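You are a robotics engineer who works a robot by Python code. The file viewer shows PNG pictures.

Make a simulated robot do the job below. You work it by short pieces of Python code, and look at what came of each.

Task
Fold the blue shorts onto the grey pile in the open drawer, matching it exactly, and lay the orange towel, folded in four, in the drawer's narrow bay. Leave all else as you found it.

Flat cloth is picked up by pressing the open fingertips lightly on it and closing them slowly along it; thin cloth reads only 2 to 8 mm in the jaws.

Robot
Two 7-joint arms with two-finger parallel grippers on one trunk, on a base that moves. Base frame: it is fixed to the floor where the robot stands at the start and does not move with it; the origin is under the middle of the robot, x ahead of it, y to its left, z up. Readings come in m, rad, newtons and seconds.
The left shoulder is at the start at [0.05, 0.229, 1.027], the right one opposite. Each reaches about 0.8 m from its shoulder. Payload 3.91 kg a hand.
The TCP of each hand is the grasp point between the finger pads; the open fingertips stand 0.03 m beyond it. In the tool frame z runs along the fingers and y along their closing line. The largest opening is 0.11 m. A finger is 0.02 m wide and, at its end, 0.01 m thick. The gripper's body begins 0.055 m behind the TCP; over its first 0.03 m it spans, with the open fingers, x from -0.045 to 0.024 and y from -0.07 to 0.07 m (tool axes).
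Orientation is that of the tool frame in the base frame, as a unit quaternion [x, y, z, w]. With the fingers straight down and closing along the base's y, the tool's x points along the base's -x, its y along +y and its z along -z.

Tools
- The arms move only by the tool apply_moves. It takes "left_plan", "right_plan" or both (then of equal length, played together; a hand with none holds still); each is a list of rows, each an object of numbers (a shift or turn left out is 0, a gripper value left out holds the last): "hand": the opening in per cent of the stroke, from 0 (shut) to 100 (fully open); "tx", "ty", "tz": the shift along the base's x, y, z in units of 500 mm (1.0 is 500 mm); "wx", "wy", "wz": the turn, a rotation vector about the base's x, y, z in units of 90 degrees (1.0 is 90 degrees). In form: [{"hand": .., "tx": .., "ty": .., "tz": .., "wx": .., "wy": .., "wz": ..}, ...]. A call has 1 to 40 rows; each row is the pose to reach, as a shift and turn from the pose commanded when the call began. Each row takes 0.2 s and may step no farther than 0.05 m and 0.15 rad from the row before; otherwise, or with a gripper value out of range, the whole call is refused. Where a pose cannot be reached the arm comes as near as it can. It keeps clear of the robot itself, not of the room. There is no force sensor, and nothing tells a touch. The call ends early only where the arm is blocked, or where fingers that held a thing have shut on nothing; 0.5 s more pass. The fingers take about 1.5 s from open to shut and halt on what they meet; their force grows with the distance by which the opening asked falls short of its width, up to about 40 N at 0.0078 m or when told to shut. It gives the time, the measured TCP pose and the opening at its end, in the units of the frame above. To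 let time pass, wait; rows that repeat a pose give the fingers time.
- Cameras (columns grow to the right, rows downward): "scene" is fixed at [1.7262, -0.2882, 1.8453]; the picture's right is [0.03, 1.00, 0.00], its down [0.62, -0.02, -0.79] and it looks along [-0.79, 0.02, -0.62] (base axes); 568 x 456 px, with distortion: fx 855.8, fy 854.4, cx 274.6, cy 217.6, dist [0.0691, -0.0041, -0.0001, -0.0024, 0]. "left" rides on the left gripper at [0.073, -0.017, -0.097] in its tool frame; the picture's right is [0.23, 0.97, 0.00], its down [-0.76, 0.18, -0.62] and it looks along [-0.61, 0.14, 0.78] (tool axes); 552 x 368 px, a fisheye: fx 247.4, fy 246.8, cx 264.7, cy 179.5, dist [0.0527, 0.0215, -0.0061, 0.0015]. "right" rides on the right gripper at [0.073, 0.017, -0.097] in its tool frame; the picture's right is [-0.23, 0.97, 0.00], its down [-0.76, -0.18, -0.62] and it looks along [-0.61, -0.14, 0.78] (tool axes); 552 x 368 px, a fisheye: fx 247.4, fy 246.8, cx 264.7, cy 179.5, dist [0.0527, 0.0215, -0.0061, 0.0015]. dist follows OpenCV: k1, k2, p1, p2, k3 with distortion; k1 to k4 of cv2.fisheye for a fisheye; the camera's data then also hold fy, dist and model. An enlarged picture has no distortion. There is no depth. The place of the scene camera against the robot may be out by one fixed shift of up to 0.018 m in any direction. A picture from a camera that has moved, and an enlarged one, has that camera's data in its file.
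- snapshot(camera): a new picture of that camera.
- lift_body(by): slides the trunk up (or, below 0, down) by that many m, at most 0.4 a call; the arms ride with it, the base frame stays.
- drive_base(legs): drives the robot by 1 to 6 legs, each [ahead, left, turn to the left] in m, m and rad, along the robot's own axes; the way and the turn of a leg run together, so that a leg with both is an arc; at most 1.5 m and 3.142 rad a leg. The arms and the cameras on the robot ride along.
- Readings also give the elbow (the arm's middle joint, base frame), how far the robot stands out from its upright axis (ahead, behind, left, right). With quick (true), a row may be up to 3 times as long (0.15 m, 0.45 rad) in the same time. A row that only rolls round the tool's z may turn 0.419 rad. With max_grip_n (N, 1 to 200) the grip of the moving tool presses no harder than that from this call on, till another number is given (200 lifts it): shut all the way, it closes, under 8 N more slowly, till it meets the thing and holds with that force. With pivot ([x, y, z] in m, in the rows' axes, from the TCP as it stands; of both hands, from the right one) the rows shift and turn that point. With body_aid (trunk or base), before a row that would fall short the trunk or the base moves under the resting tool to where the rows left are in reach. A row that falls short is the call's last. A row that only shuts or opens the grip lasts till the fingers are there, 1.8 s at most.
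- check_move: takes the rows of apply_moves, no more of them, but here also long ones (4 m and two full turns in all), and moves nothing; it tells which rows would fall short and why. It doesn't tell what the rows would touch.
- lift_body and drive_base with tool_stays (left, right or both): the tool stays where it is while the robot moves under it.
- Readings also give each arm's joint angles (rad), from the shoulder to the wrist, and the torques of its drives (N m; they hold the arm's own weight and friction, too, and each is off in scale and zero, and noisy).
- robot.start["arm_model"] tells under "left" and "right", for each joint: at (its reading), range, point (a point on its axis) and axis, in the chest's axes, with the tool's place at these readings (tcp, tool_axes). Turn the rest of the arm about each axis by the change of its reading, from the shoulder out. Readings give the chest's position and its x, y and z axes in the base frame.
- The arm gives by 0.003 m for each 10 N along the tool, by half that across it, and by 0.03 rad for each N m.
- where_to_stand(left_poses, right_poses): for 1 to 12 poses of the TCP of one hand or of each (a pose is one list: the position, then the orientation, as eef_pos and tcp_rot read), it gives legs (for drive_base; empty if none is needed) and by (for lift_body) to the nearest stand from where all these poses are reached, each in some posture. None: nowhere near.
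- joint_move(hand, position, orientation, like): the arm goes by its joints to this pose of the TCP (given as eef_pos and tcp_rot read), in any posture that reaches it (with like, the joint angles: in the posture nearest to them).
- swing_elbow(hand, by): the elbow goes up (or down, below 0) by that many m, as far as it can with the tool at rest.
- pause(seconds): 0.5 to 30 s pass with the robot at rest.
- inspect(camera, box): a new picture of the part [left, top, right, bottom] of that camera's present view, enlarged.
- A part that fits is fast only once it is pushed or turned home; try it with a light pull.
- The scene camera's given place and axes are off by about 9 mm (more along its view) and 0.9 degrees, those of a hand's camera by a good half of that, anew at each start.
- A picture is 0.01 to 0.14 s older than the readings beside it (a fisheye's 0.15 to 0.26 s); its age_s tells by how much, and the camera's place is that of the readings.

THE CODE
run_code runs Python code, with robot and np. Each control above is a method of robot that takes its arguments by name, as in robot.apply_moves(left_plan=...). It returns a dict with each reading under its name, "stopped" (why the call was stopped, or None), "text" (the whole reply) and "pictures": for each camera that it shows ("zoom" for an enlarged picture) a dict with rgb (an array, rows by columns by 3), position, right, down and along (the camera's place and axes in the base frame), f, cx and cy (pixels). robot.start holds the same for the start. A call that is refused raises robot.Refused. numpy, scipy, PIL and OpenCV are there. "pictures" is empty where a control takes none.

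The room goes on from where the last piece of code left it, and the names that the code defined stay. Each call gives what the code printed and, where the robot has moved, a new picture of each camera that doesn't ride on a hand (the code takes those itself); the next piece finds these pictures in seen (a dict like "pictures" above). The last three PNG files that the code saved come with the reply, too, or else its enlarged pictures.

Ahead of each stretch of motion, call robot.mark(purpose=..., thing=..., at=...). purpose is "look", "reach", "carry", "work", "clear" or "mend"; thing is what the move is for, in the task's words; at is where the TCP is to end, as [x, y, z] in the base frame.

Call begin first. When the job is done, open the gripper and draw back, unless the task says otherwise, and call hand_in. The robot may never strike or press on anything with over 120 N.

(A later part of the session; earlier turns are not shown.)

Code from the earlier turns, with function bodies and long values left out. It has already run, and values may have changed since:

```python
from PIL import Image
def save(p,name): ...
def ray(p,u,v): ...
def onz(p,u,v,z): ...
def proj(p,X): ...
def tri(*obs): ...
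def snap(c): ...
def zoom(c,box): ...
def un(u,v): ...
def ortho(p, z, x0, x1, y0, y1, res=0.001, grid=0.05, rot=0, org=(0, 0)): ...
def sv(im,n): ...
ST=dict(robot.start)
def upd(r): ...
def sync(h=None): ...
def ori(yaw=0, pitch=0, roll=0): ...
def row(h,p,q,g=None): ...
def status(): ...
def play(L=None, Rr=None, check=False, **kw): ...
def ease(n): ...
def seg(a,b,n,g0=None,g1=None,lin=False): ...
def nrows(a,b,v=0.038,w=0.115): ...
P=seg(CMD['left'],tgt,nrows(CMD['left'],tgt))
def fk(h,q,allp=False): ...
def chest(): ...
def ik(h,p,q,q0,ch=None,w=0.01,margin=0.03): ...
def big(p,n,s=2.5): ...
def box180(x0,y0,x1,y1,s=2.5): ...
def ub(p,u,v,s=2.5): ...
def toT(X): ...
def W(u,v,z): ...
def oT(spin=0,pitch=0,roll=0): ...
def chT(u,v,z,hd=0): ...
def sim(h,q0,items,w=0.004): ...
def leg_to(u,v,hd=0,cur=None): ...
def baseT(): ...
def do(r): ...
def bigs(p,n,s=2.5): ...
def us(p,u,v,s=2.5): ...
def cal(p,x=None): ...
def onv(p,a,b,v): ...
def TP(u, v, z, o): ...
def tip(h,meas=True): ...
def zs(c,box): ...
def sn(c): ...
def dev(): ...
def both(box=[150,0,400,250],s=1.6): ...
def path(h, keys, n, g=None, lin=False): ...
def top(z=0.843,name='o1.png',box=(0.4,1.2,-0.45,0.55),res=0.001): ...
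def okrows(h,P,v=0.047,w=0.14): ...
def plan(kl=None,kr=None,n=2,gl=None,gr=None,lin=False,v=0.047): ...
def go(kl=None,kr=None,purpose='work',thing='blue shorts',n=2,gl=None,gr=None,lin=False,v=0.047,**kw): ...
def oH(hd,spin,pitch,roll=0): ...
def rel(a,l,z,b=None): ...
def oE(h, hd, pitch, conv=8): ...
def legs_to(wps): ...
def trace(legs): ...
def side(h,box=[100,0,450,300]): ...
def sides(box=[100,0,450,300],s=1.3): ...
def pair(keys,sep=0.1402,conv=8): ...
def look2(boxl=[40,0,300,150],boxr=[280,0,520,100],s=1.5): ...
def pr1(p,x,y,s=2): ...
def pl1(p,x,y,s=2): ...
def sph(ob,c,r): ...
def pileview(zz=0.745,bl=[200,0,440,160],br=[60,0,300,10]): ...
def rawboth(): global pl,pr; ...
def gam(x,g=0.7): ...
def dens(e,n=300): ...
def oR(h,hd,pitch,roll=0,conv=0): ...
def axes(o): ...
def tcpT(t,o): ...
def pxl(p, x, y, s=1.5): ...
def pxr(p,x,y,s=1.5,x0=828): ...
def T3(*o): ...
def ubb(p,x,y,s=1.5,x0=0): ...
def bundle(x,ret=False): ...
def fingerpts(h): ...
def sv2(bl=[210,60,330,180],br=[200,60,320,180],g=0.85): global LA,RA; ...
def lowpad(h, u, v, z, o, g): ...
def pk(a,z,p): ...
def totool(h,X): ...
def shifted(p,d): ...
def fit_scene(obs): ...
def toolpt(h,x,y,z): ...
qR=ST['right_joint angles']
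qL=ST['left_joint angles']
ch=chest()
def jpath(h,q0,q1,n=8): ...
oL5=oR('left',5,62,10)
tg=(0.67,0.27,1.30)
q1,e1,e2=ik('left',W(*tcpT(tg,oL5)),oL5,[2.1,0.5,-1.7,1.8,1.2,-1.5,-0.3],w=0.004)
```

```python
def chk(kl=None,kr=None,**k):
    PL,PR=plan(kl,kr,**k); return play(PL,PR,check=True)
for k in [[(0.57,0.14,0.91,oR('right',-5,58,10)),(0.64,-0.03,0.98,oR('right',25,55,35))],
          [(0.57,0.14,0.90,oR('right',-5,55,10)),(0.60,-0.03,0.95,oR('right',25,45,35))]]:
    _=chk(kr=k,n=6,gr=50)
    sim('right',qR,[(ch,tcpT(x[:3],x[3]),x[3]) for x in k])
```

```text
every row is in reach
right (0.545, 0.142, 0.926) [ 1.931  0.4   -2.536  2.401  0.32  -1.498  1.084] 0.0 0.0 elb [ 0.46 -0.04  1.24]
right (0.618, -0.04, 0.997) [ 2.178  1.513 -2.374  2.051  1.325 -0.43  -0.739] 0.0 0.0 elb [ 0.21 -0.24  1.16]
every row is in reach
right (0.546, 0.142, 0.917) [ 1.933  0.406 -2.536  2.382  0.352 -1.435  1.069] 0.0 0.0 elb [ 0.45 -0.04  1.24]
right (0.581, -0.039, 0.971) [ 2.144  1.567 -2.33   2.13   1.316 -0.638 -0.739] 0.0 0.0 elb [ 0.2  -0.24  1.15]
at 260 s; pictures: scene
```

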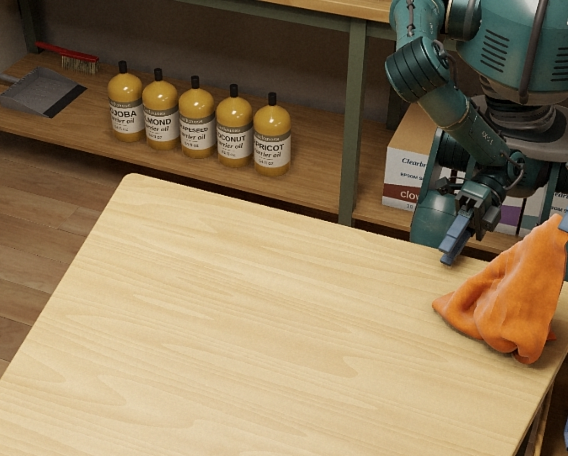

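```python
r=go(kr=[(0.57,0.14,0.90,oR('right',-5,55,10)),(0.605,-0.01,0.96,oR('right',22,47,35))],purpose='reach',thing='orange towel',n=6,gr=50)
status()
P,O=TP(*tg,oL5)
robot.mark(purpose='work',thing='orange towel',at=[float(x) for x in P])
r=do(robot.joint_move(hand='left',position=[float(x) for x in P],orientation=[float(x) for x in O.as_quat()],like=[float(x) for x in q1]))
status(); rawboth()
```

```text
left [0.7335 0.1573 1.0664] cmd [0.7323 0.1568 1.0662] rot err 0.004 gap 0.0028 q [1.37, 0.84, -1.185, 2.176, -2.183, 1.374, 2.339] elbow [0.655, 0.5369, 1.1209]
right [ 0.5327 -0.2429  0.9809] cmd [ 0.5323 -0.2424  0.9805] rot err 0.004 gap 0.0551 q [2.299, 1.511, -2.491, 2.189, 1.133, -0.618, -0.473] elbow [0.104, -0.2998, 1.166]
base [0.2377, 0.2242, -0.392] chest [0.235, 0.2277, 1.1574] out [0.52, 0.3, 0.52, 0.6] t 262.0
Traceback (most recent call last):
  File "code122", line 5, in <module>
    r=do(robot.joint_move(hand='left',position=[float(x) for x in P],orientation=[float(x) for x in O.as_quat()],like=[float(x) for x in q1]))
         ~~~~~~~~~~~~~~~~^^^^^^^^^^^^^^^^^^^^^^^^^^^^^^^^^^^^^^^^^^^^^^^^^^^^^^^^^^^^^^^^^^^^^^^^^^^^^^^^^^^^^^^^^^^^^^^^^^^^^^^^^^^^^^^^^^^^
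Refused: it found no way there; nothing moved
at 262 s; pictures: scene
```

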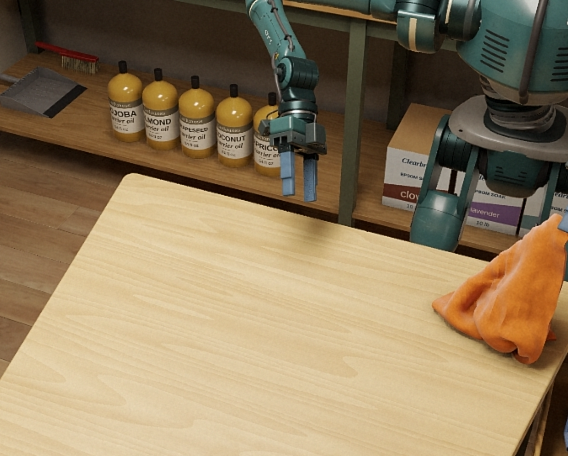

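```python
qL=ST['left_joint angles']
for tg_,o_ in [((0.68,0.27,1.22),oR('left',-40,80,0)),((0.68,0.30,1.20),oR('left',-35,75,0))]:
    q1,e1,e2=ik('left',W(*tcpT(tg_,o_)),o_,[1.7,0.6,-1.4,1.9,0.8,-0.5,-0.3],w=0.004); print(q1,e1,e2)
    jpath('left',qL,q1,6)
```

```text
[ 1.787  0.631 -1.484  1.975  0.662 -0.731 -0.398] 0.0 0.0
0.0 [0.636 0.421 1.045] {'x': [0.45, 0.88, 0.12], 'y': [0.6, -0.4, 0.69], 'z': [0.66, -0.24, -0.71]}
0.17 [0.568 0.319 1.06 ] {'x': [0.87, 0.48, -0.04], 'y': [0.36, -0.58, 0.73], 'z': [0.33, -0.65, -0.68]}
0.33 [0.512 0.252 1.129] {'x': [0.99, 0.11, -0.11], 'y': [0.14, -0.4, 0.91], 'z': [0.05, -0.91, -0.41]}
0.5 [0.508 0.221 1.219] {'x': [1.0, 0.02, -0.07], 'y': [0.07, -0.04, 1.0], 'z': [0.01, -1.0, -0.04]}
0.67 [0.558 0.221 1.281] {'x': [0.97, 0.22, -0.07], 'y': [0.02, 0.2, 0.98], 'z': [0.23, -0.95, 0.19]}
0.83 [0.632 0.239 1.281] {'x': [0.84, 0.54, -0.1], 'y': [0.0, 0.18, 0.98], 'z': [0.55, -0.82, 0.15]}
1.0 [0.68 0.27 1.22] {'x': [0.64, 0.77, -0.0], 'y': [0.13, -0.11, 0.98], 'z': [0.75, -0.63, -0.17]}
[ 1.819  0.682 -1.516  2.022  0.733 -0.827 -0.404] 0.0 0.0
0.0 [0.636 0.421 1.045] {'x': [0.45, 0.88, 0.12], 'y': [0.6, -0.4, 0.69], 'z': [0.66, -0.24, -0.71]}
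0.17 [0.565 0.318 1.061] {'x': [0.88, 0.48, -0.05], 'y': [0.35, -0.58, 0.74], 'z': [0.32, -0.66, -0.68]}
0.33 [0.508 0.253 1.134] {'x': [0.99, 0.11, -0.12], 'y': [0.15, -0.37, 0.91], 'z': [0.05, -0.92, -0.39]}
0.5 [0.508 0.227 1.225] {'x': [1.0, 0.04, -0.09], 'y': [0.09, -0.01, 1.0], 'z': [0.04, -1.0, -0.01]}
0.67 [0.565 0.232 1.282] {'x': [0.96, 0.27, -0.11], 'y': [0.05, 0.22, 0.97], 'z': [0.29, -0.94, 0.2]}
0.83 [0.64  0.259 1.271] {'x': [0.78, 0.6, -0.14], 'y': [0.04, 0.17, 0.98], 'z': [0.62, -0.78, 0.11]}
1.0 [0.68 0.3  1.2 ] {'x': [0.57, 0.82, 0.0], 'y': [0.21, -0.15, 0.97], 'z': [0.79, -0.55, -0.26]}
at 262 s; pictures: none, as the robot has not moved
```

```python
tg_,o_=(0.63,0.28,1.25),oR('left',-46,85,0)
q1,e1,e2=ik('left',W(*tcpT(tg_,o_)),o_,[1.7,0.6,-1.4,1.9,0.6,-0.5,-0.3],w=0.004); print(q1,e1,e2)
jpath('left',qL,q1,4)
P,O=TP(*tg_,o_)
robot.mark(purpose='work',thing='orange towel',at=[float(x) for x in P])
r=do(robot.joint_move(hand='left',position=[float(x) for x in P],orientation=[float(x) for x in O.as_quat()],like=[float(x) for x in q1]))
status(); rawboth()
```

```text
[ 1.812  0.749 -1.44   2.125  0.664 -0.654 -0.376] 0.0 0.0
0.0 [0.636 0.421 1.045] {'x': [0.45, 0.88, 0.12], 'y': [0.6, -0.4, 0.69], 'z': [0.66, -0.24, -0.71]}
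0.25 [0.527 0.289 1.091] {'x': [0.96, 0.27, -0.08], 'y': [0.22, -0.54, 0.81], 'z': [0.17, -0.79, -0.58]}
0.5 [0.481 0.235 1.22 ] {'x': [1.0, -0.02, -0.04], 'y': [0.04, -0.07, 1.0], 'z': [-0.02, -1.0, -0.07]}
0.75 [0.549 0.242 1.302] {'x': [0.95, 0.3, -0.05], 'y': [-0.02, 0.23, 0.97], 'z': [0.3, -0.93, 0.23]}
1.0 [0.63 0.28 1.25] {'x': [0.72, 0.69, -0.0], 'y': [0.06, -0.06, 1.0], 'z': [0.69, -0.72, -0.09]}
left [0.6786 0.0428 1.2526] cmd [0.6786 0.0428 1.2526] rot err 0.000 gap 0.0028 q [2.138, 0.737, -1.805, 2.124, 0.478, -0.518, 0.0] elbow [0.6362, 0.518, 1.284]
right [ 0.5324 -0.2425  0.9805] cmd [ 0.5324 -0.2425  0.9805] rot err 0.000 gap 0.0551 q [2.297, 1.511, -2.492, 2.19, 1.129, -0.62, -0.468] elbow [0.1041, -0.301, 1.1661]
base [0.2376, 0.2242, -0.392] chest [0.235, 0.2276, 1.1574] out [0.51, 0.3, 0.49, 0.6] t 266.8
at 268 s; pictures: scene, both.png
```

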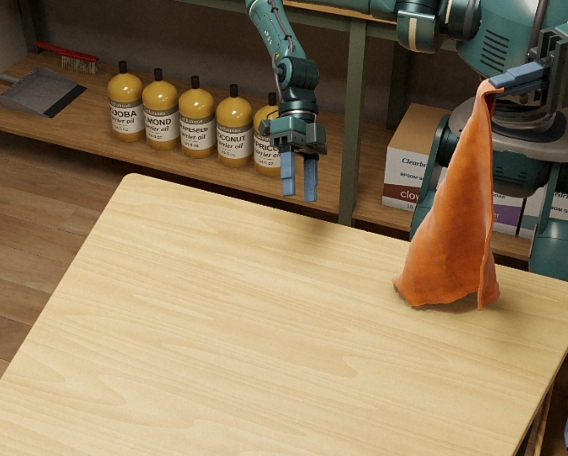

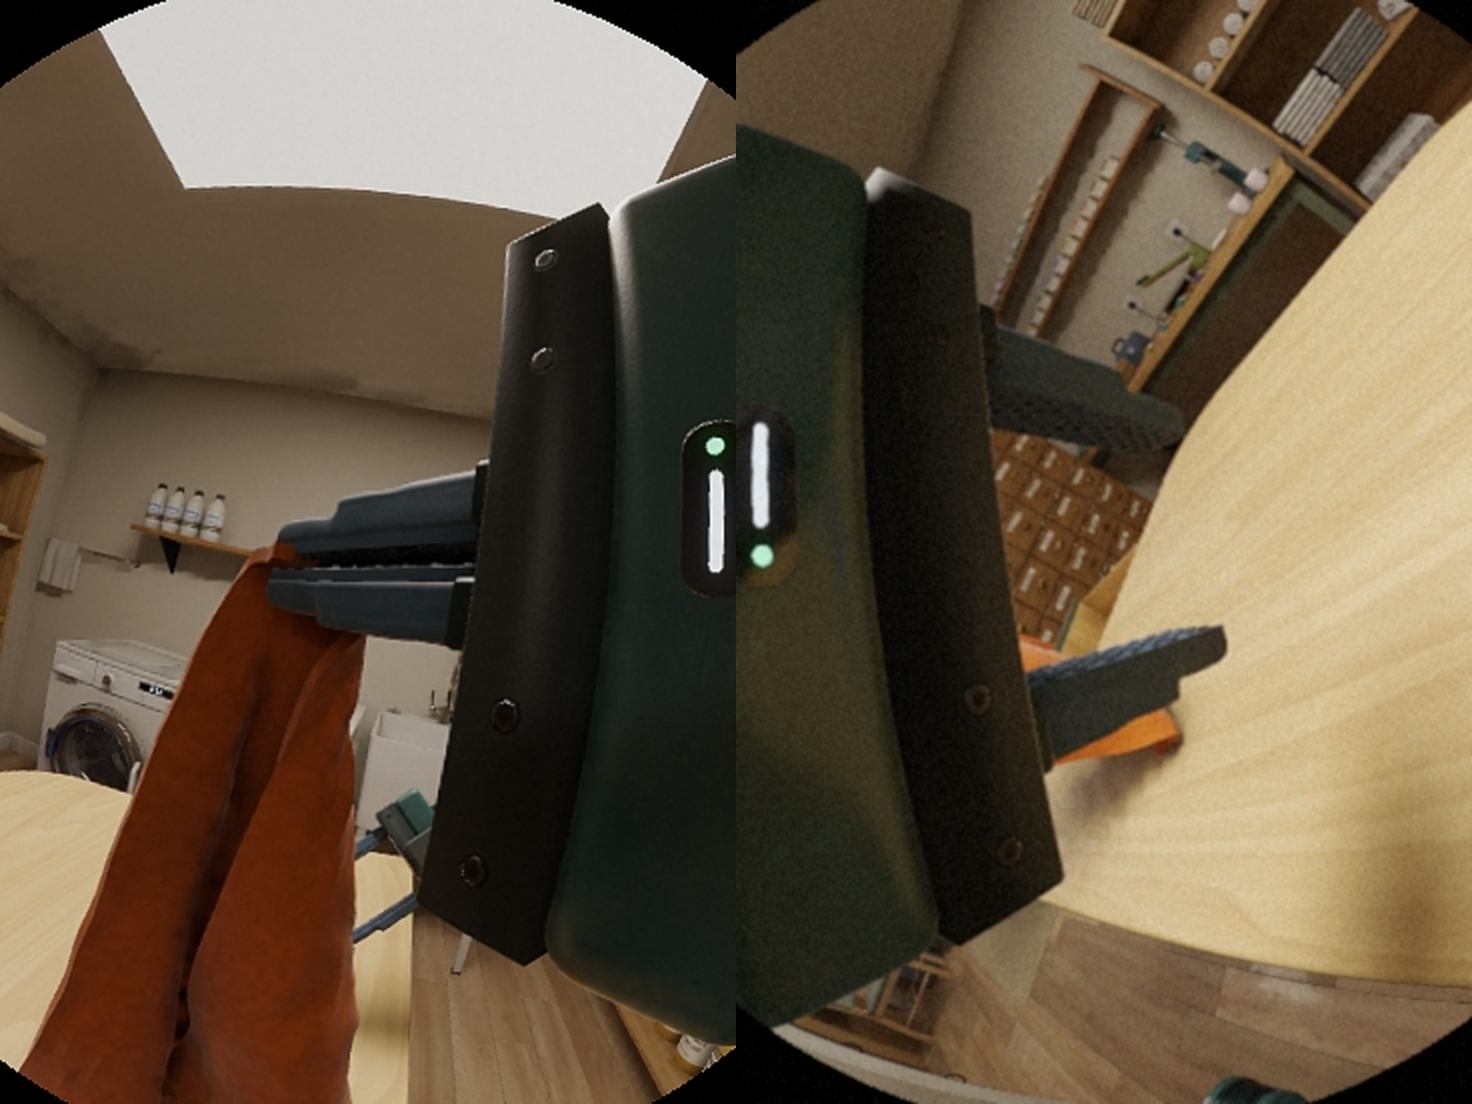

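```python
S2=zs('scene',[340,60,568,320]); bigs(S2,'o1.png',2)
LA=zs('left',[0,0,200,220]); Image.fromarray(np.rot90(gam(LA['rgb'],0.7),1)).resize((1000,1000),Image.LANCZOS).save('o2.png')
```

```text
at 269 s; pictures: o1.png, o2.png
```

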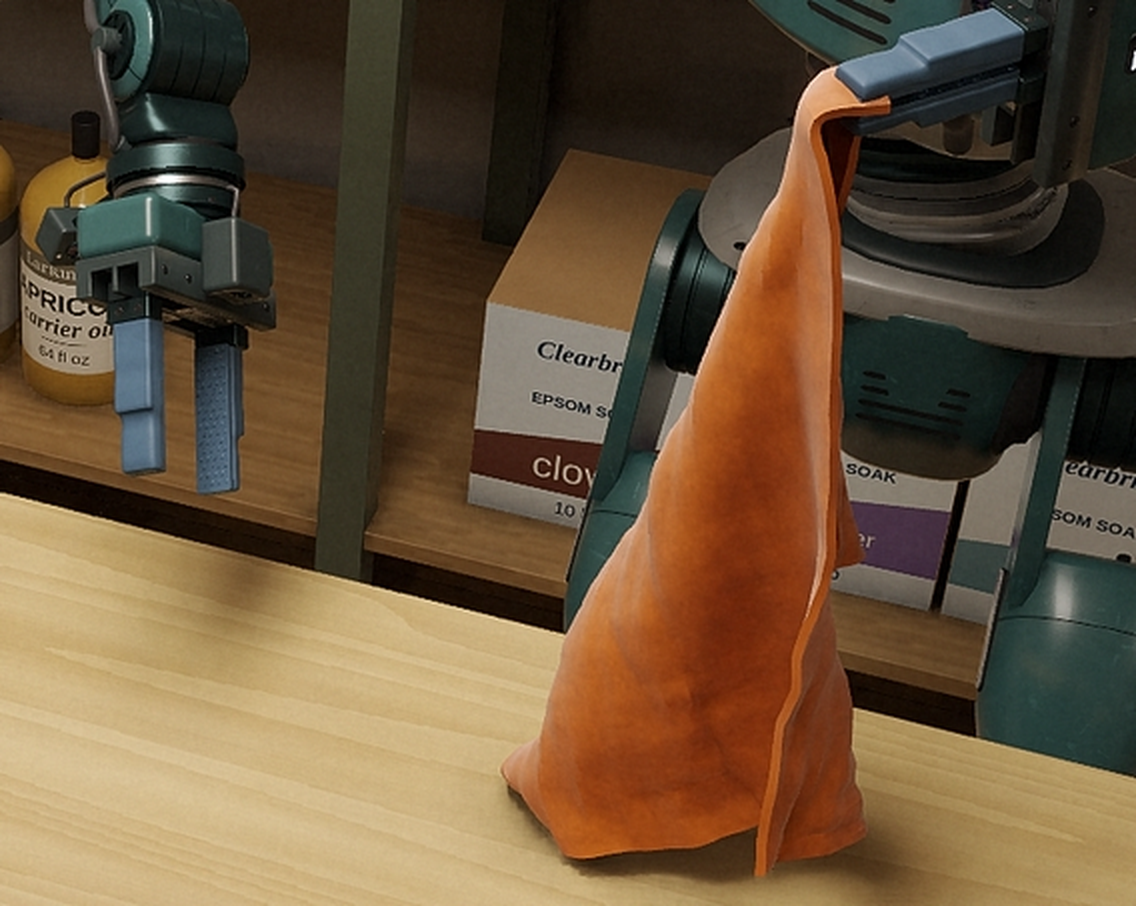

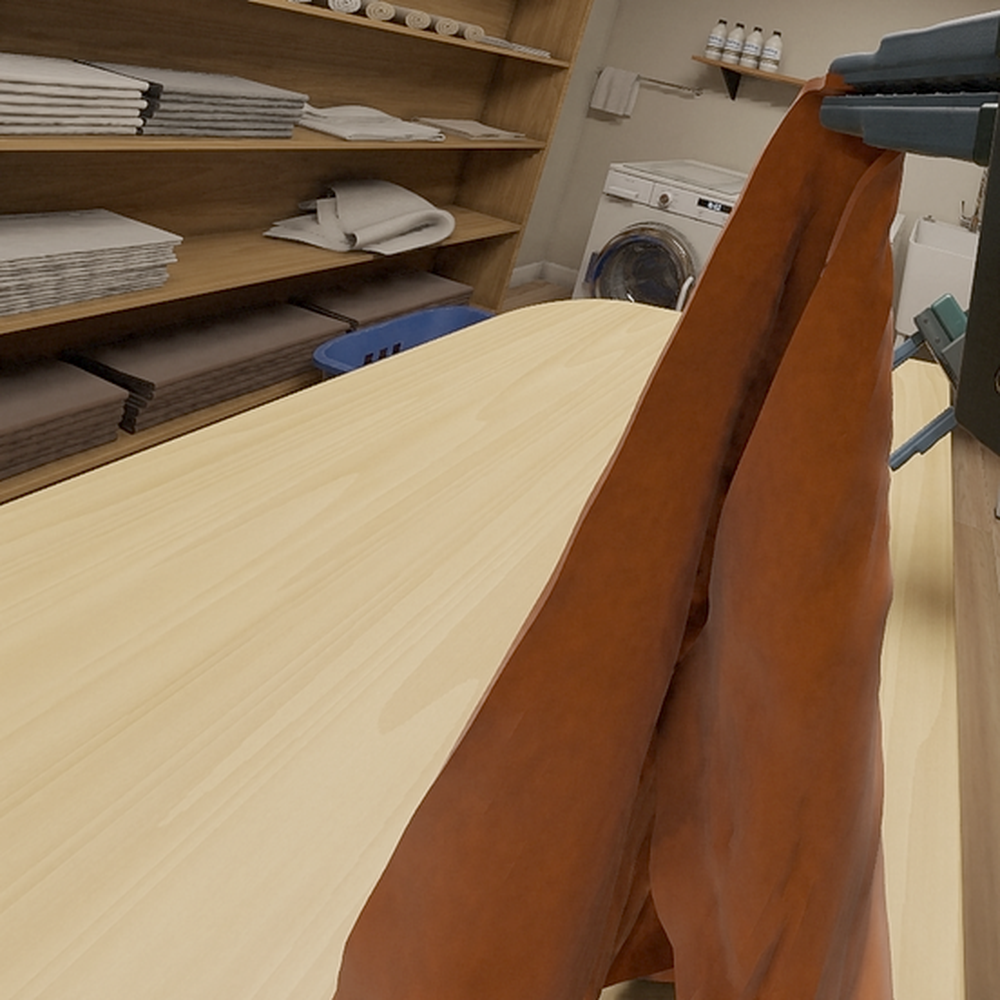

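```python
SO=[-0.015,0.0,0.003]
Sx=shifted(S2,SO); G=W(*tip('left'))
for nm,px in [('C3',(762,875)),('C1',(862,562)),('b1',(865,830)),('b2',(505,772)),('b3',(575,857))]:
    print(nm,[(toT(X).round(3).tolist(),round(float(np.linalg.norm(X-G)),3)) for X in [onz(*us(Sx,*px,2),z) for z in ([0.845,0.86,0.88] if nm!='C1' else [0.96,0.98,1.0])]])
pl=sn('left'); 
for z in [0.96,0.98,1.0]: print(proj(pl,np.array([onz(*us(Sx,862,562,2),z)])))
Image.fromarray(np.rot90(gam(pl['rgb'],0.7),1)[350:]).resize((368*4,202*4),Image.LANCZOS).save('o2.png')
```

```text
C3 [([0.635, 0.306, 0.845], 0.406), ([0.651, 0.307, 0.86], 0.391), ([0.672, 0.308, 0.88], 0.373)]
C1 [([0.53, 0.316, 0.96], 0.309), ([0.556, 0.318, 0.98], 0.282), ([0.582, 0.32, 1.0], 0.258)]
b1 [([0.587, 0.346, 0.845], 0.413), ([0.603, 0.346, 0.86], 0.396), ([0.625, 0.347, 0.88], 0.376)]
b2 [([0.61, 0.173, 0.845], 0.419), ([0.626, 0.176, 0.86], 0.403), ([0.647, 0.18, 0.88], 0.383)]
b3 [([0.655, 0.22, 0.845], 0.41), ([0.671, 0.222, 0.86], 0.396), ([0.691, 0.226, 0.88], 0.379)]
[[-111.09882135  184.50159672]]
[[-99.13197643 157.45245925]]
[[-83.59036823 127.33216517]]
at 269 s; pictures: o2.png
```

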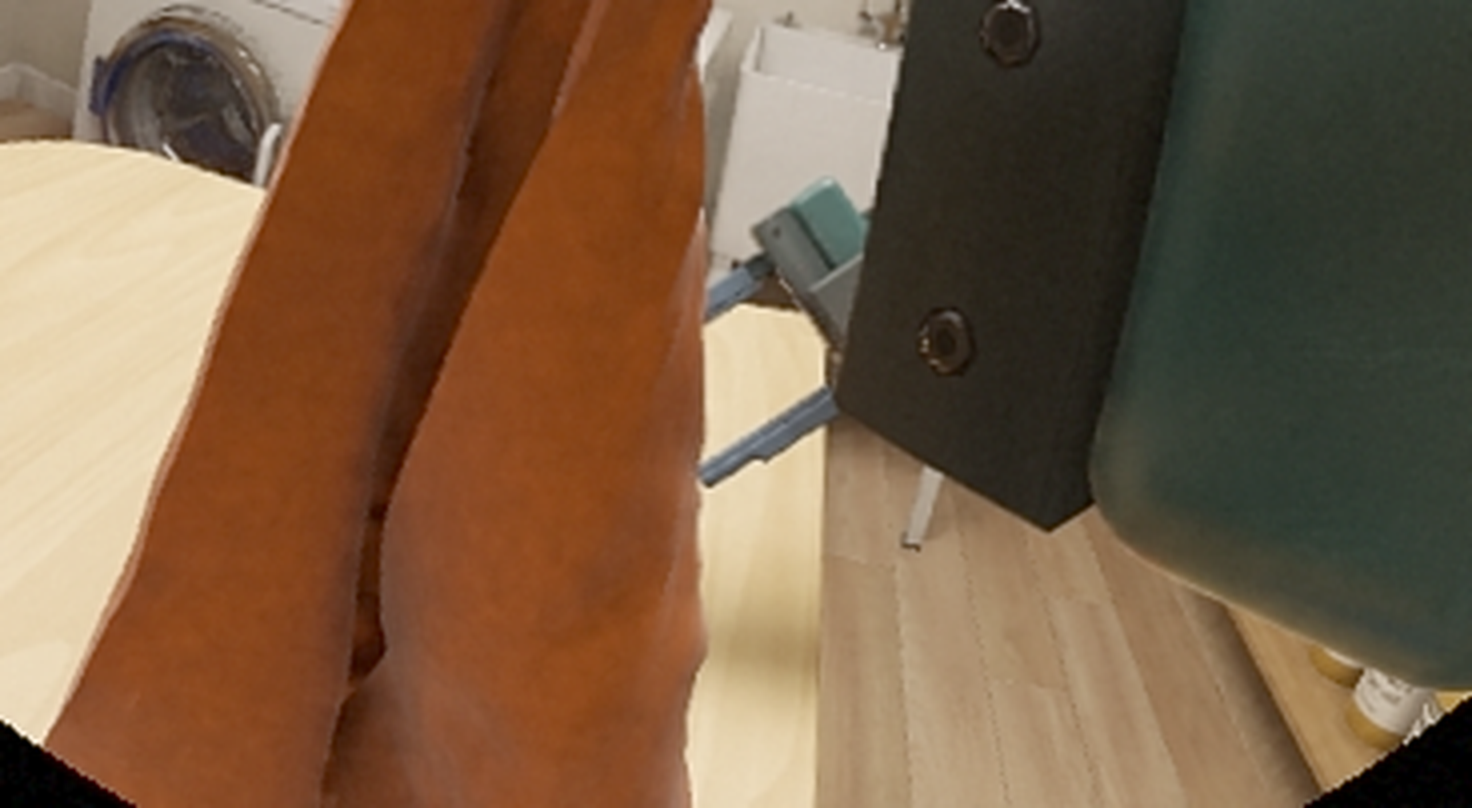

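```python
kl=[(0.70,0.28,1.33,oR('left',-32,80,0)),(0.77,0.27,1.36,oR('left',-15,72,0))]
kr=[(0.60,0.05,1.02,oR('right',15,60,50)),(0.60,0.13,1.07,oR('right',18,75,70))]
_=chk(kl,kr,n=8)
sim('right',ST['right_joint angles'],[(chest(),tcpT(x[:3],x[3]),x[3]) for x in kr+[(0.72,0.2,1.09,oR('right',0,80,80))]])
sim('left',ST['left_joint angles'],[(chest(),tcpT(x[:3],x[3]),x[3]) for x in kl])
```

```text
right hand would fall short: row 7, 8 (row 7: joint 4 at its end (1 is at the shoulder); short by 0.007 m and 0.035 rad; the last pose is in reach with the trunk moved by 0.05 m; with body_aid the robot looks for a place from which the rows are in reach)
right (0.575, 0.043, 1.035) [ 2.176  1.432 -2.324  2.433  0.538 -0.759  0.522] 0.0 0.0 elb [ 0.23 -0.23  1.18]
right (0.572, 0.121, 1.078) [ 1.907  1.211 -2.073  2.483  0.105 -0.887  1.277] 0.0126 0.024 elb [ 0.3  -0.21  1.19]
right (0.69, 0.2, 1.095) [ 1.745  0.594 -1.863  2.054  0.179 -1.398  1.61 ] 0.0 0.0 elb [ 0.44 -0.09  1.2 ]
left (0.675, 0.296, 1.335) [ 2.342  0.511 -1.838  1.76   1.003 -0.635 -0.282] 0.0 0.0 elb [0.38 0.66 1.35]
left (0.742, 0.277, 1.369) [ 2.33   0.193 -1.811  1.264  1.285 -0.904 -0.492] 0.0 0.0 elb [0.41 0.57 1.37]
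at 269 s; pictures: scene
```

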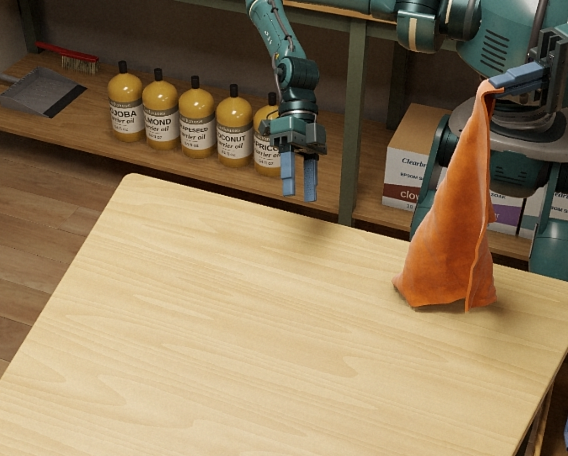

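```python
kr=[(0.61,0.05,1.01,oR('right',15,58,50)),(0.615,0.15,1.05,oR('right',12,72,70))]
r=go(kl,kr,purpose='work',thing='orange towel',n=12)
robot.pause(seconds=1.0)
status(); pr=sn('right'); pl=sn('left')
big(pr,'o2.png',2.5); S2=zs('scene',[300,60,568,360]); bigs(S2,'o1.png',2)
```

```text
left [ 0.7924 -0.0306  1.3697] cmd [ 0.792  -0.0306  1.3693] rot err 0.006 gap 0.0028 q [2.435, 0.161, -1.986, 1.267, 1.408, -0.785, -0.45] elbow [0.572, 0.3681, 1.3889]
right [ 0.5969 -0.0934  1.0601] cmd [ 0.5972 -0.0937  1.0593] rot err 0.005 gap 0.0551 q [1.735, 1.021, -1.925, 2.477, 0.147, -1.196, 1.319] elbow [0.257, -0.3061, 1.181]
base [0.2377, 0.2242, -0.392] chest [0.2351, 0.2276, 1.1588] out [0.65, 0.3, 0.33, 0.55] t 271.8
at 274 s; pictures: scene, o2.png, o1.png
```

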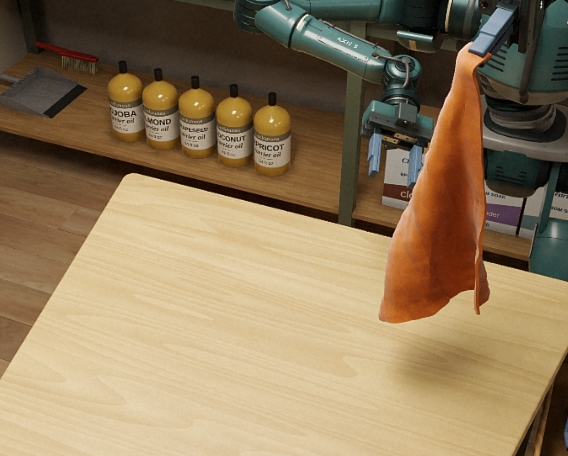

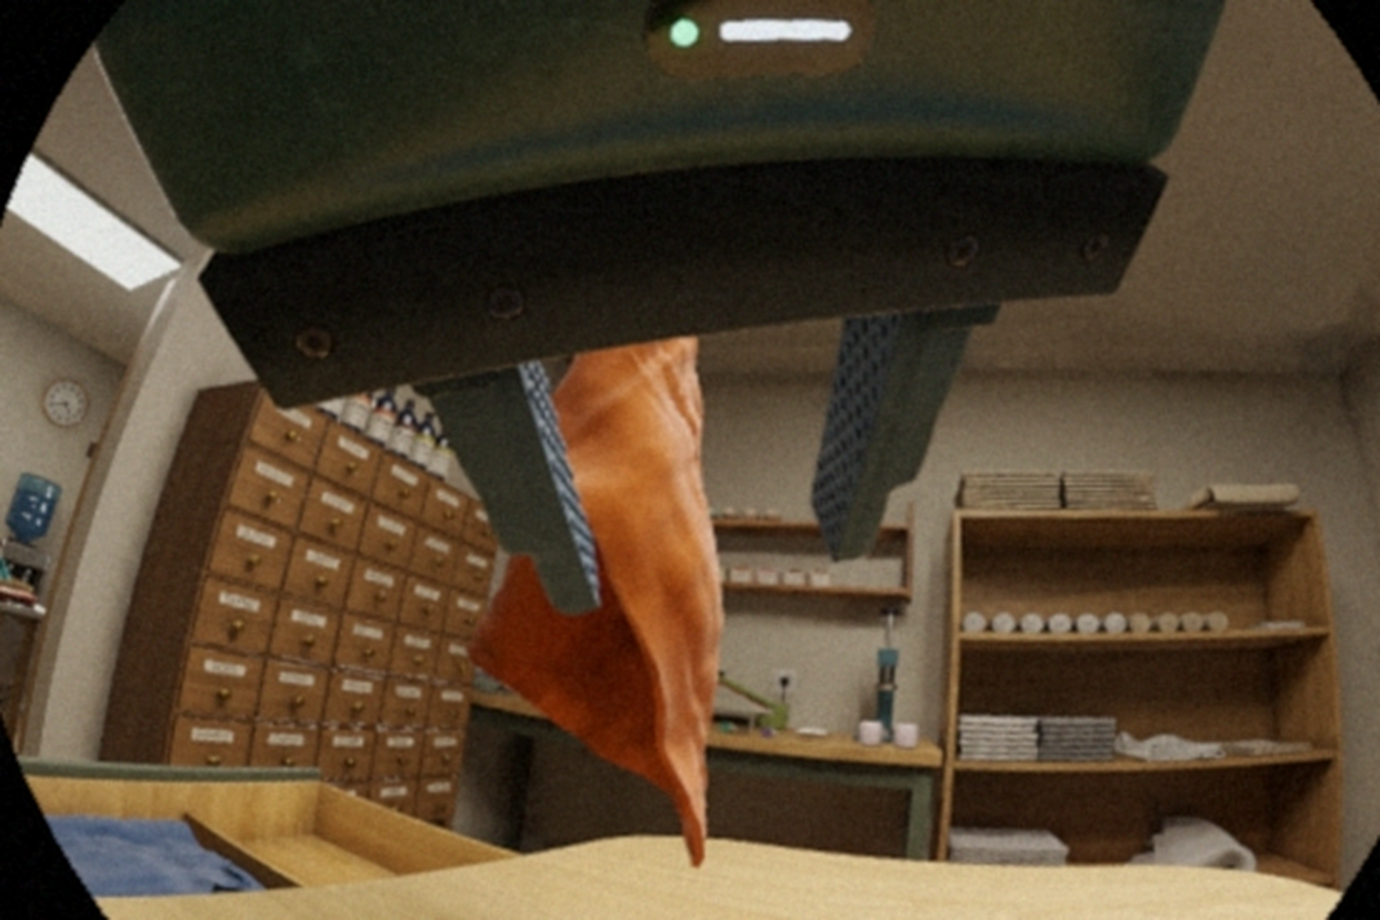

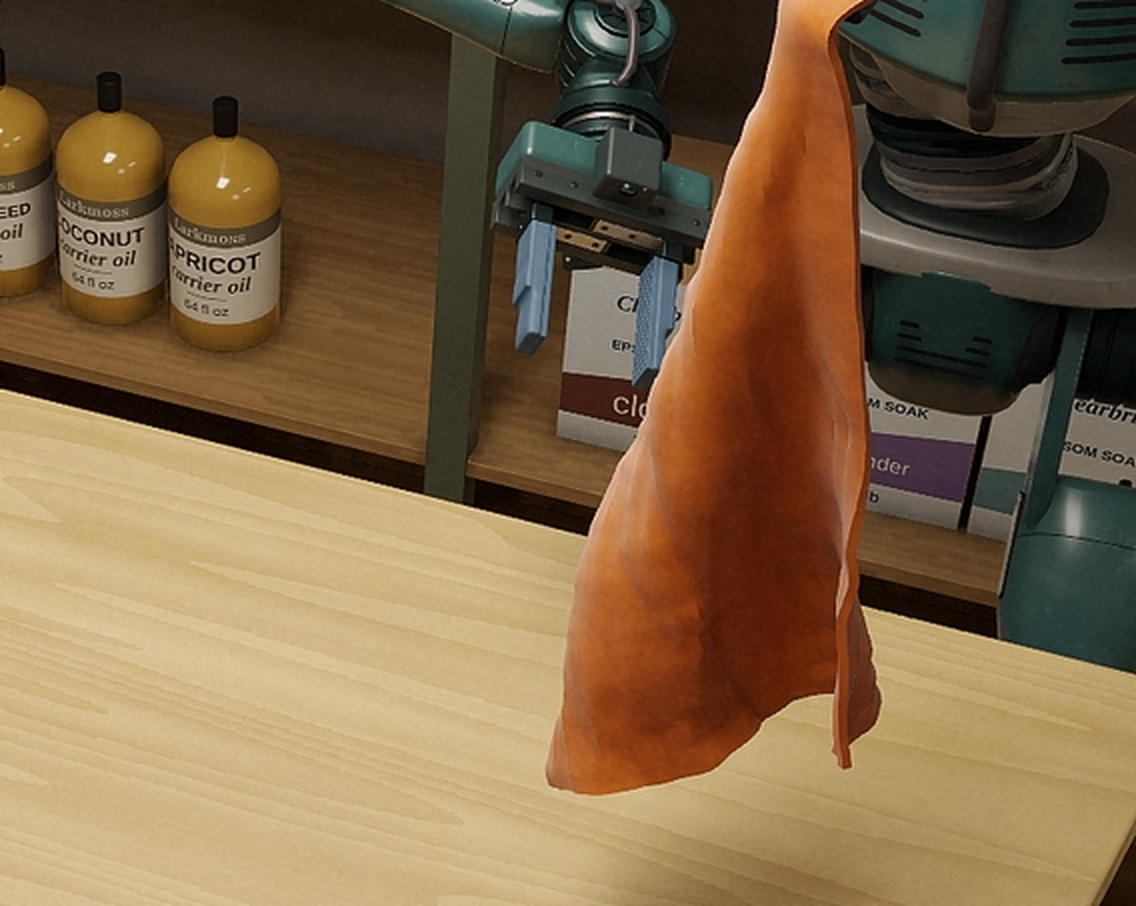

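```python
RA=zs('right',[250,130,370,250]); Image.fromarray(gam(RA['rgb'],0.8)[::-1,::-1]).resize((1104,1104),Image.LANCZOS).save('o2.png')
Image.fromarray(np.rot90(gam(pl['rgb'],0.7),1)).resize((736,1104),Image.LANCZOS).save('o1.png')
print(toT(RA['position']))
```

```text
[0.475  0.1117 1.0209]
at 274 s; pictures: o2.png, o1.png
```

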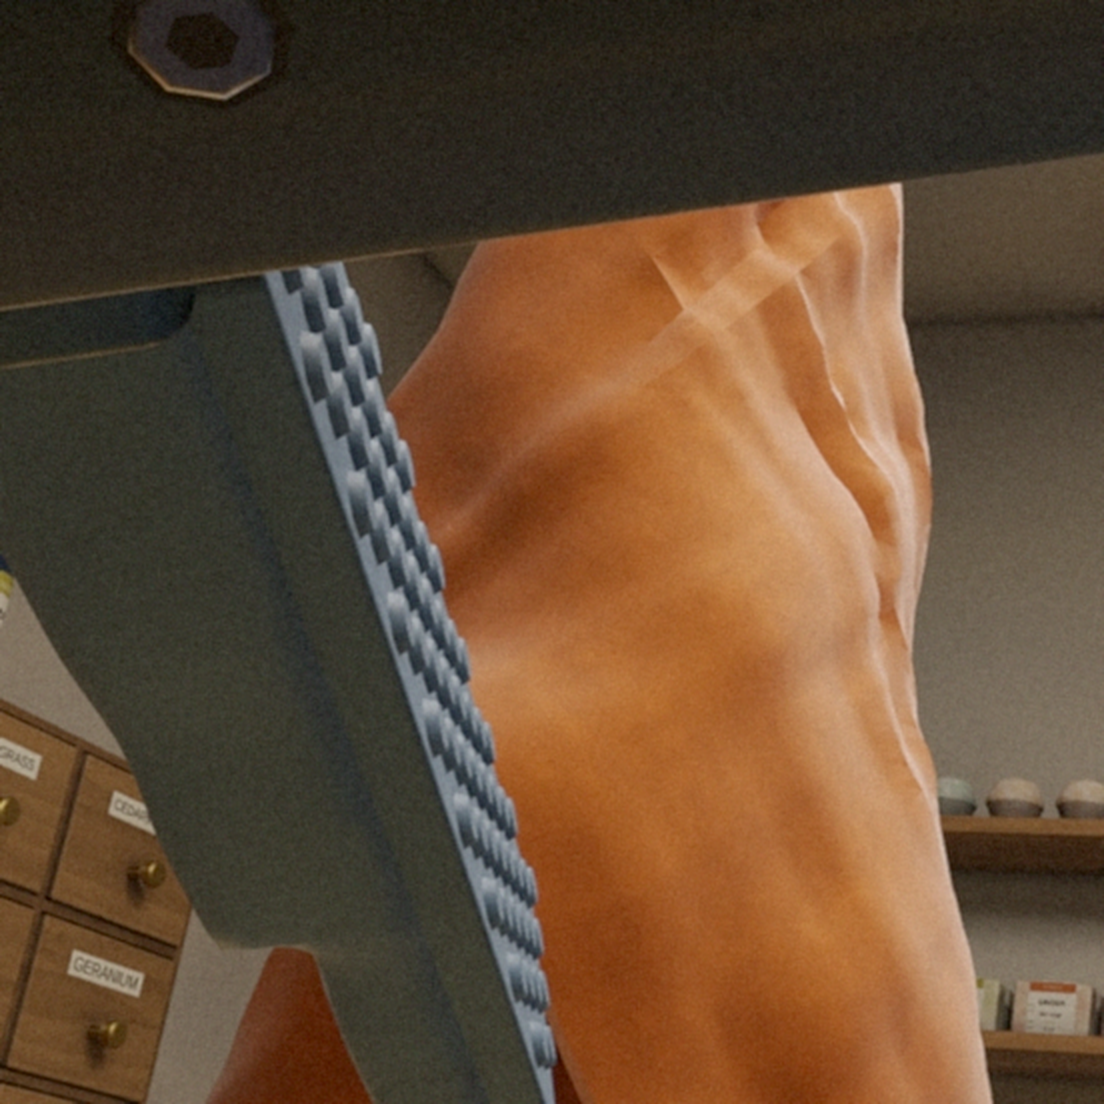

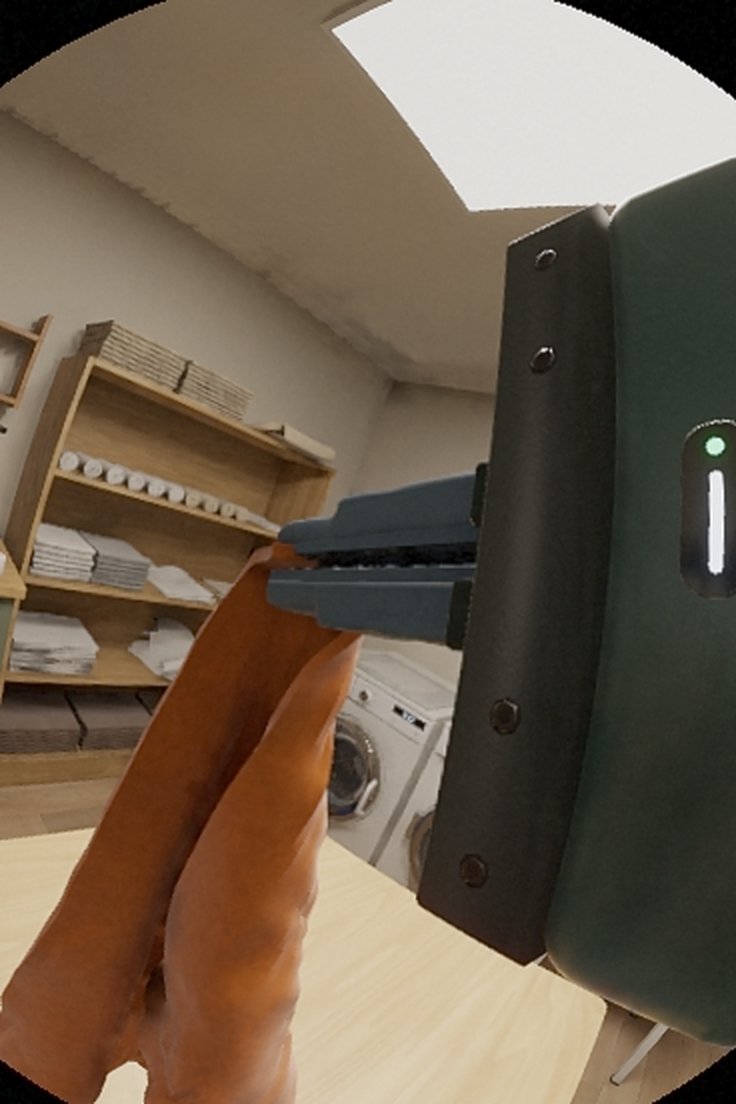

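```python
kl=[(0.71,0.30,1.385,oR('left',-52,76,0)),(0.64,0.32,1.39,oR('left',-90,78,0))]
kr=[(0.62,0.09,1.03,oR('right',42,76,78)),(0.60,0.09,1.02,oR('right',72,82,85))]
_=chk(kl,kr,n=8)
sim('right',ST['right_joint angles'],[(chest(),tcpT(x[:3],x[3]),x[3]) for x in kr+[(0.63,0.26,1.01,oR('right',75,85,85))]])
sim('left',ST['left_joint angles'],[(chest(),tcpT(x[:3],x[3]),x[3]) for x in kl])
```

```text
every row is in reach
right (0.598, 0.071, 1.037) [ 1.706  1.454 -1.991  2.181  0.019 -0.009  1.19 ] 0.0 0.0 elb [ 0.23 -0.23  1.16]
right (0.591, 0.062, 1.024) [ 1.623  1.324 -1.981  1.778  0.091  0.796  1.123] 0.0 0.0 elb [ 0.27 -0.22  1.16]
right (0.622, 0.231, 1.013) [ 1.403  0.917 -1.766  1.779  0.259  0.456  0.97 ] 0.0 0.0 elb [ 0.38 -0.16  1.12]
left (0.692, 0.323, 1.392) [ 2.1    0.561 -1.445  1.408  1.886 -0.703 -1.48 ] 0.0 0.0 elb [0.41 0.68 1.3 ]
left (0.64, 0.349, 1.396) [ 1.821  0.487 -0.993  1.124  2.417 -1.247 -2.243] 0.0 0.0 elb [0.45 0.66 1.24]
at 274 s; pictures: scene
```

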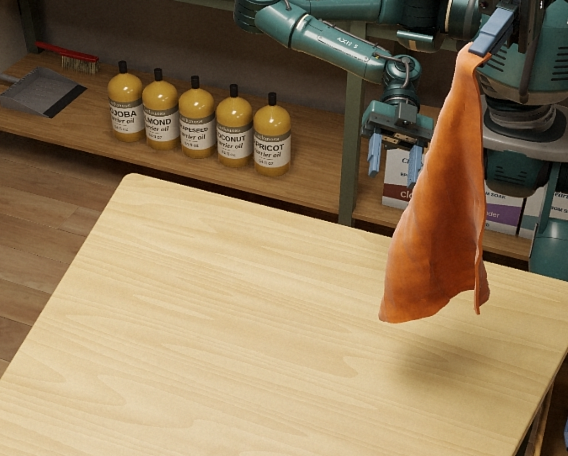

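```python
kr=[(0.615,0.11,1.03,oR('right',28,60,70)),(0.60,0.10,1.01,oR('right',50,55,80))]
sim('right',ST['right_joint angles'],[(chest(),tcpT(x[:3],x[3]),x[3]) for x in kr+[(0.62,0.24,1.0,oR('right',60,58,85))]])
kl=[(0.71,0.30,1.385,oR('left',-55,72,0)),(0.65,0.31,1.39,oR('left',-96,72,0))]
r=go(kl,kr,purpose='work',thing='orange towel',n=14)
robot.pause(seconds=1.0)
status(); pr=sn('right'); pl=sn('left')
big(pr,'o2.png',2.5); S2=zs('scene',[300,30,568,330]); bigs(S2,'o1.png',2)
```

```text
right (0.592, 0.098, 1.045) [ 1.917  1.301 -2.024  2.346  0.698 -0.627  0.69 ] 0.0 0.0 elb [ 0.28 -0.22  1.18]
right (0.584, 0.081, 1.027) [ 1.799  1.383 -1.901  2.152  1.735 -0.51  -0.402] 0.0 0.0 elb [ 0.25 -0.23  1.17]
right (0.607, 0.218, 1.016) [ 1.683  0.963 -1.848  2.053  1.458 -0.367  0.01 ] 0.0 0.0 elb [ 0.37 -0.17  1.18]
left [0.7331 0.0611 1.3991] cmd [0.733  0.0602 1.3993] rot err 0.008 gap 0.0028 q [1.932, 0.337, -1.079, 0.81, 2.48, -1.477, -2.377] elbow [0.6568, 0.3922, 1.2721]
right [ 0.5706 -0.1497  1.0274] cmd [ 0.5703 -0.1506  1.0272] rot err 0.004 gap 0.0551 q [2.04, 1.358, -2.166, 2.152, 1.78, -0.452, -0.421] elbow [0.1491, -0.3089, 1.185]
base [0.2376, 0.2242, -0.392] chest [0.235, 0.2274, 1.1583] out [0.64, 0.3, 0.39, 0.6] t 277.4
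at 281 s; pictures: scene, o2.png, o1.png
```

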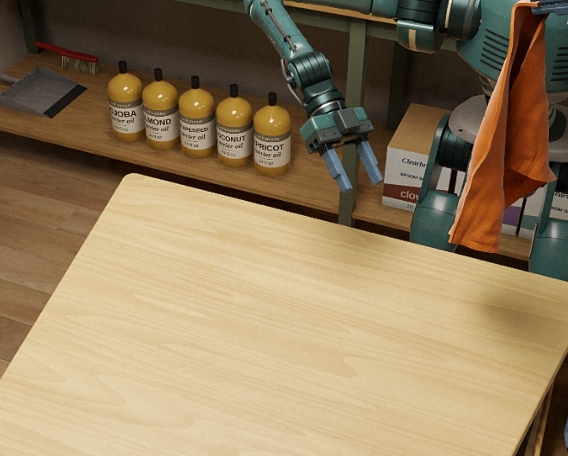

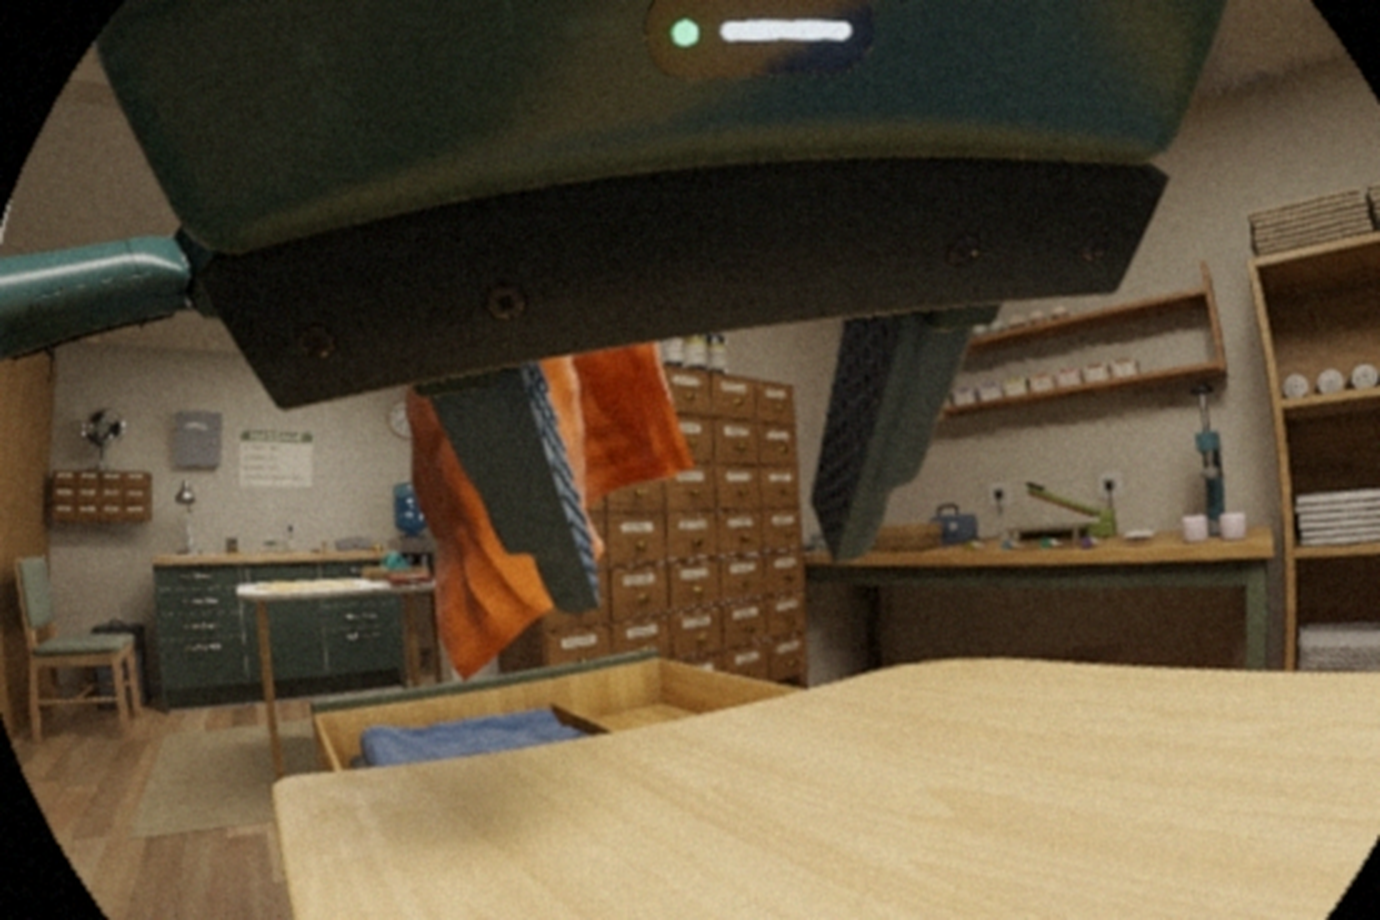

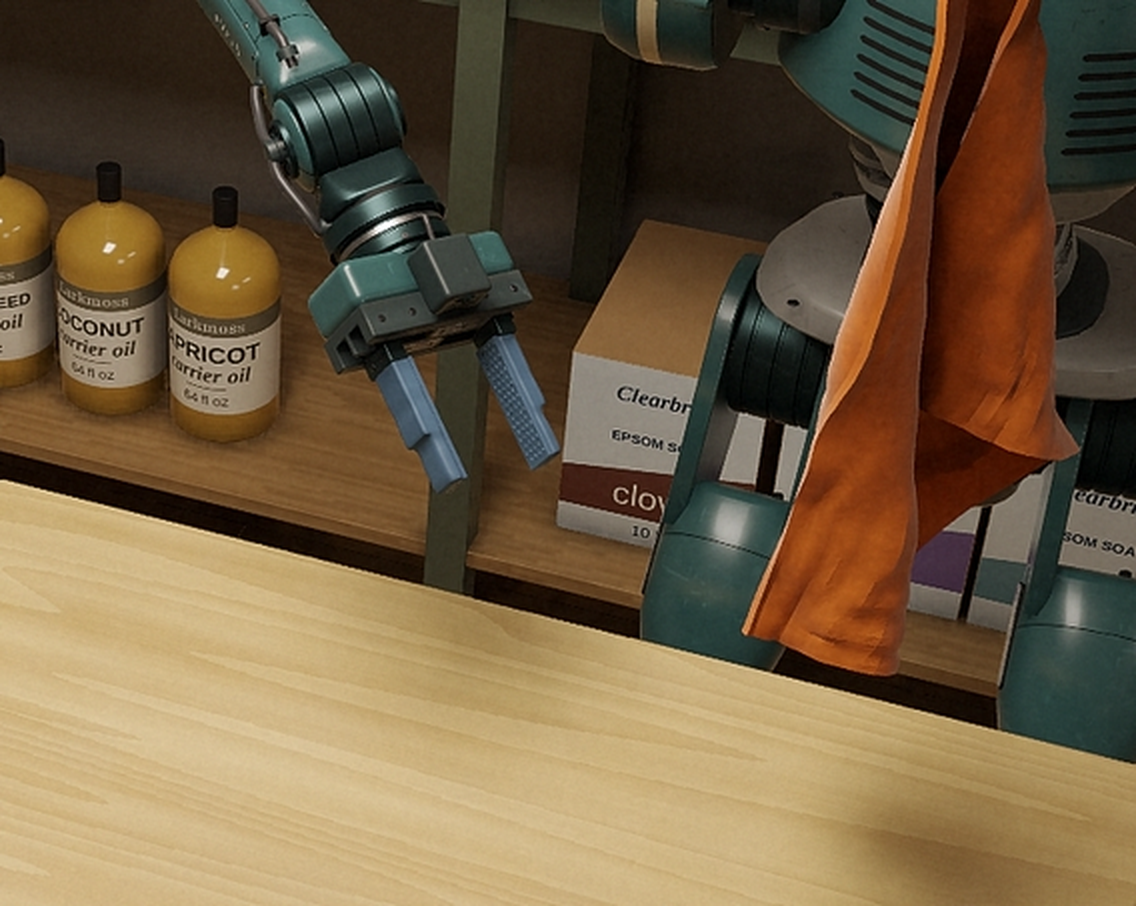

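```python
Sx=shifted(S2,SO); G=W(*tip('left'))
for sp in [(745,635),(897,672),(1075,450),(920,415)]:
    for rp in [(690,465),(602,552),(465,680),(588,500)]:
        X,e=tri(us(Sx,*sp,2),ub(pr,*rp,2.5))
        if e[0]<0.012: print(sp,rp,toT(X),e,round(np.linalg.norm(X-G),3))
RA=zs('right',[255,110,375,230]); Image.fromarray(gam(RA['rgb'],0.8)[::-1,::-1]).resize((1104,1104),Image.LANCZOS).save('o2.png')
S3=zs('scene',[435,150,568,270]); bigs(S3,'o1.png',2)
```

```text
(745, 635) (690, 465) [0.7252 0.2628 1.0535] [0.0018, 0.0018] 0.348
(745, 635) (602, 552) [0.6635 0.2564 1.0062] [0.001, 0.001] 0.388
(745, 635) (465, 680) [0.5902 0.2493 0.9516] [0.0057, 0.0057] 0.447
(897, 672) (465, 680) [0.6039 0.3257 0.9438] [0.0095, 0.0095] 0.449
(897, 672) (588, 500) [0.7011 0.3347 1.0355] [0.0003, 0.0003] 0.359
at 281 s; pictures: o2.png, o1.png
```

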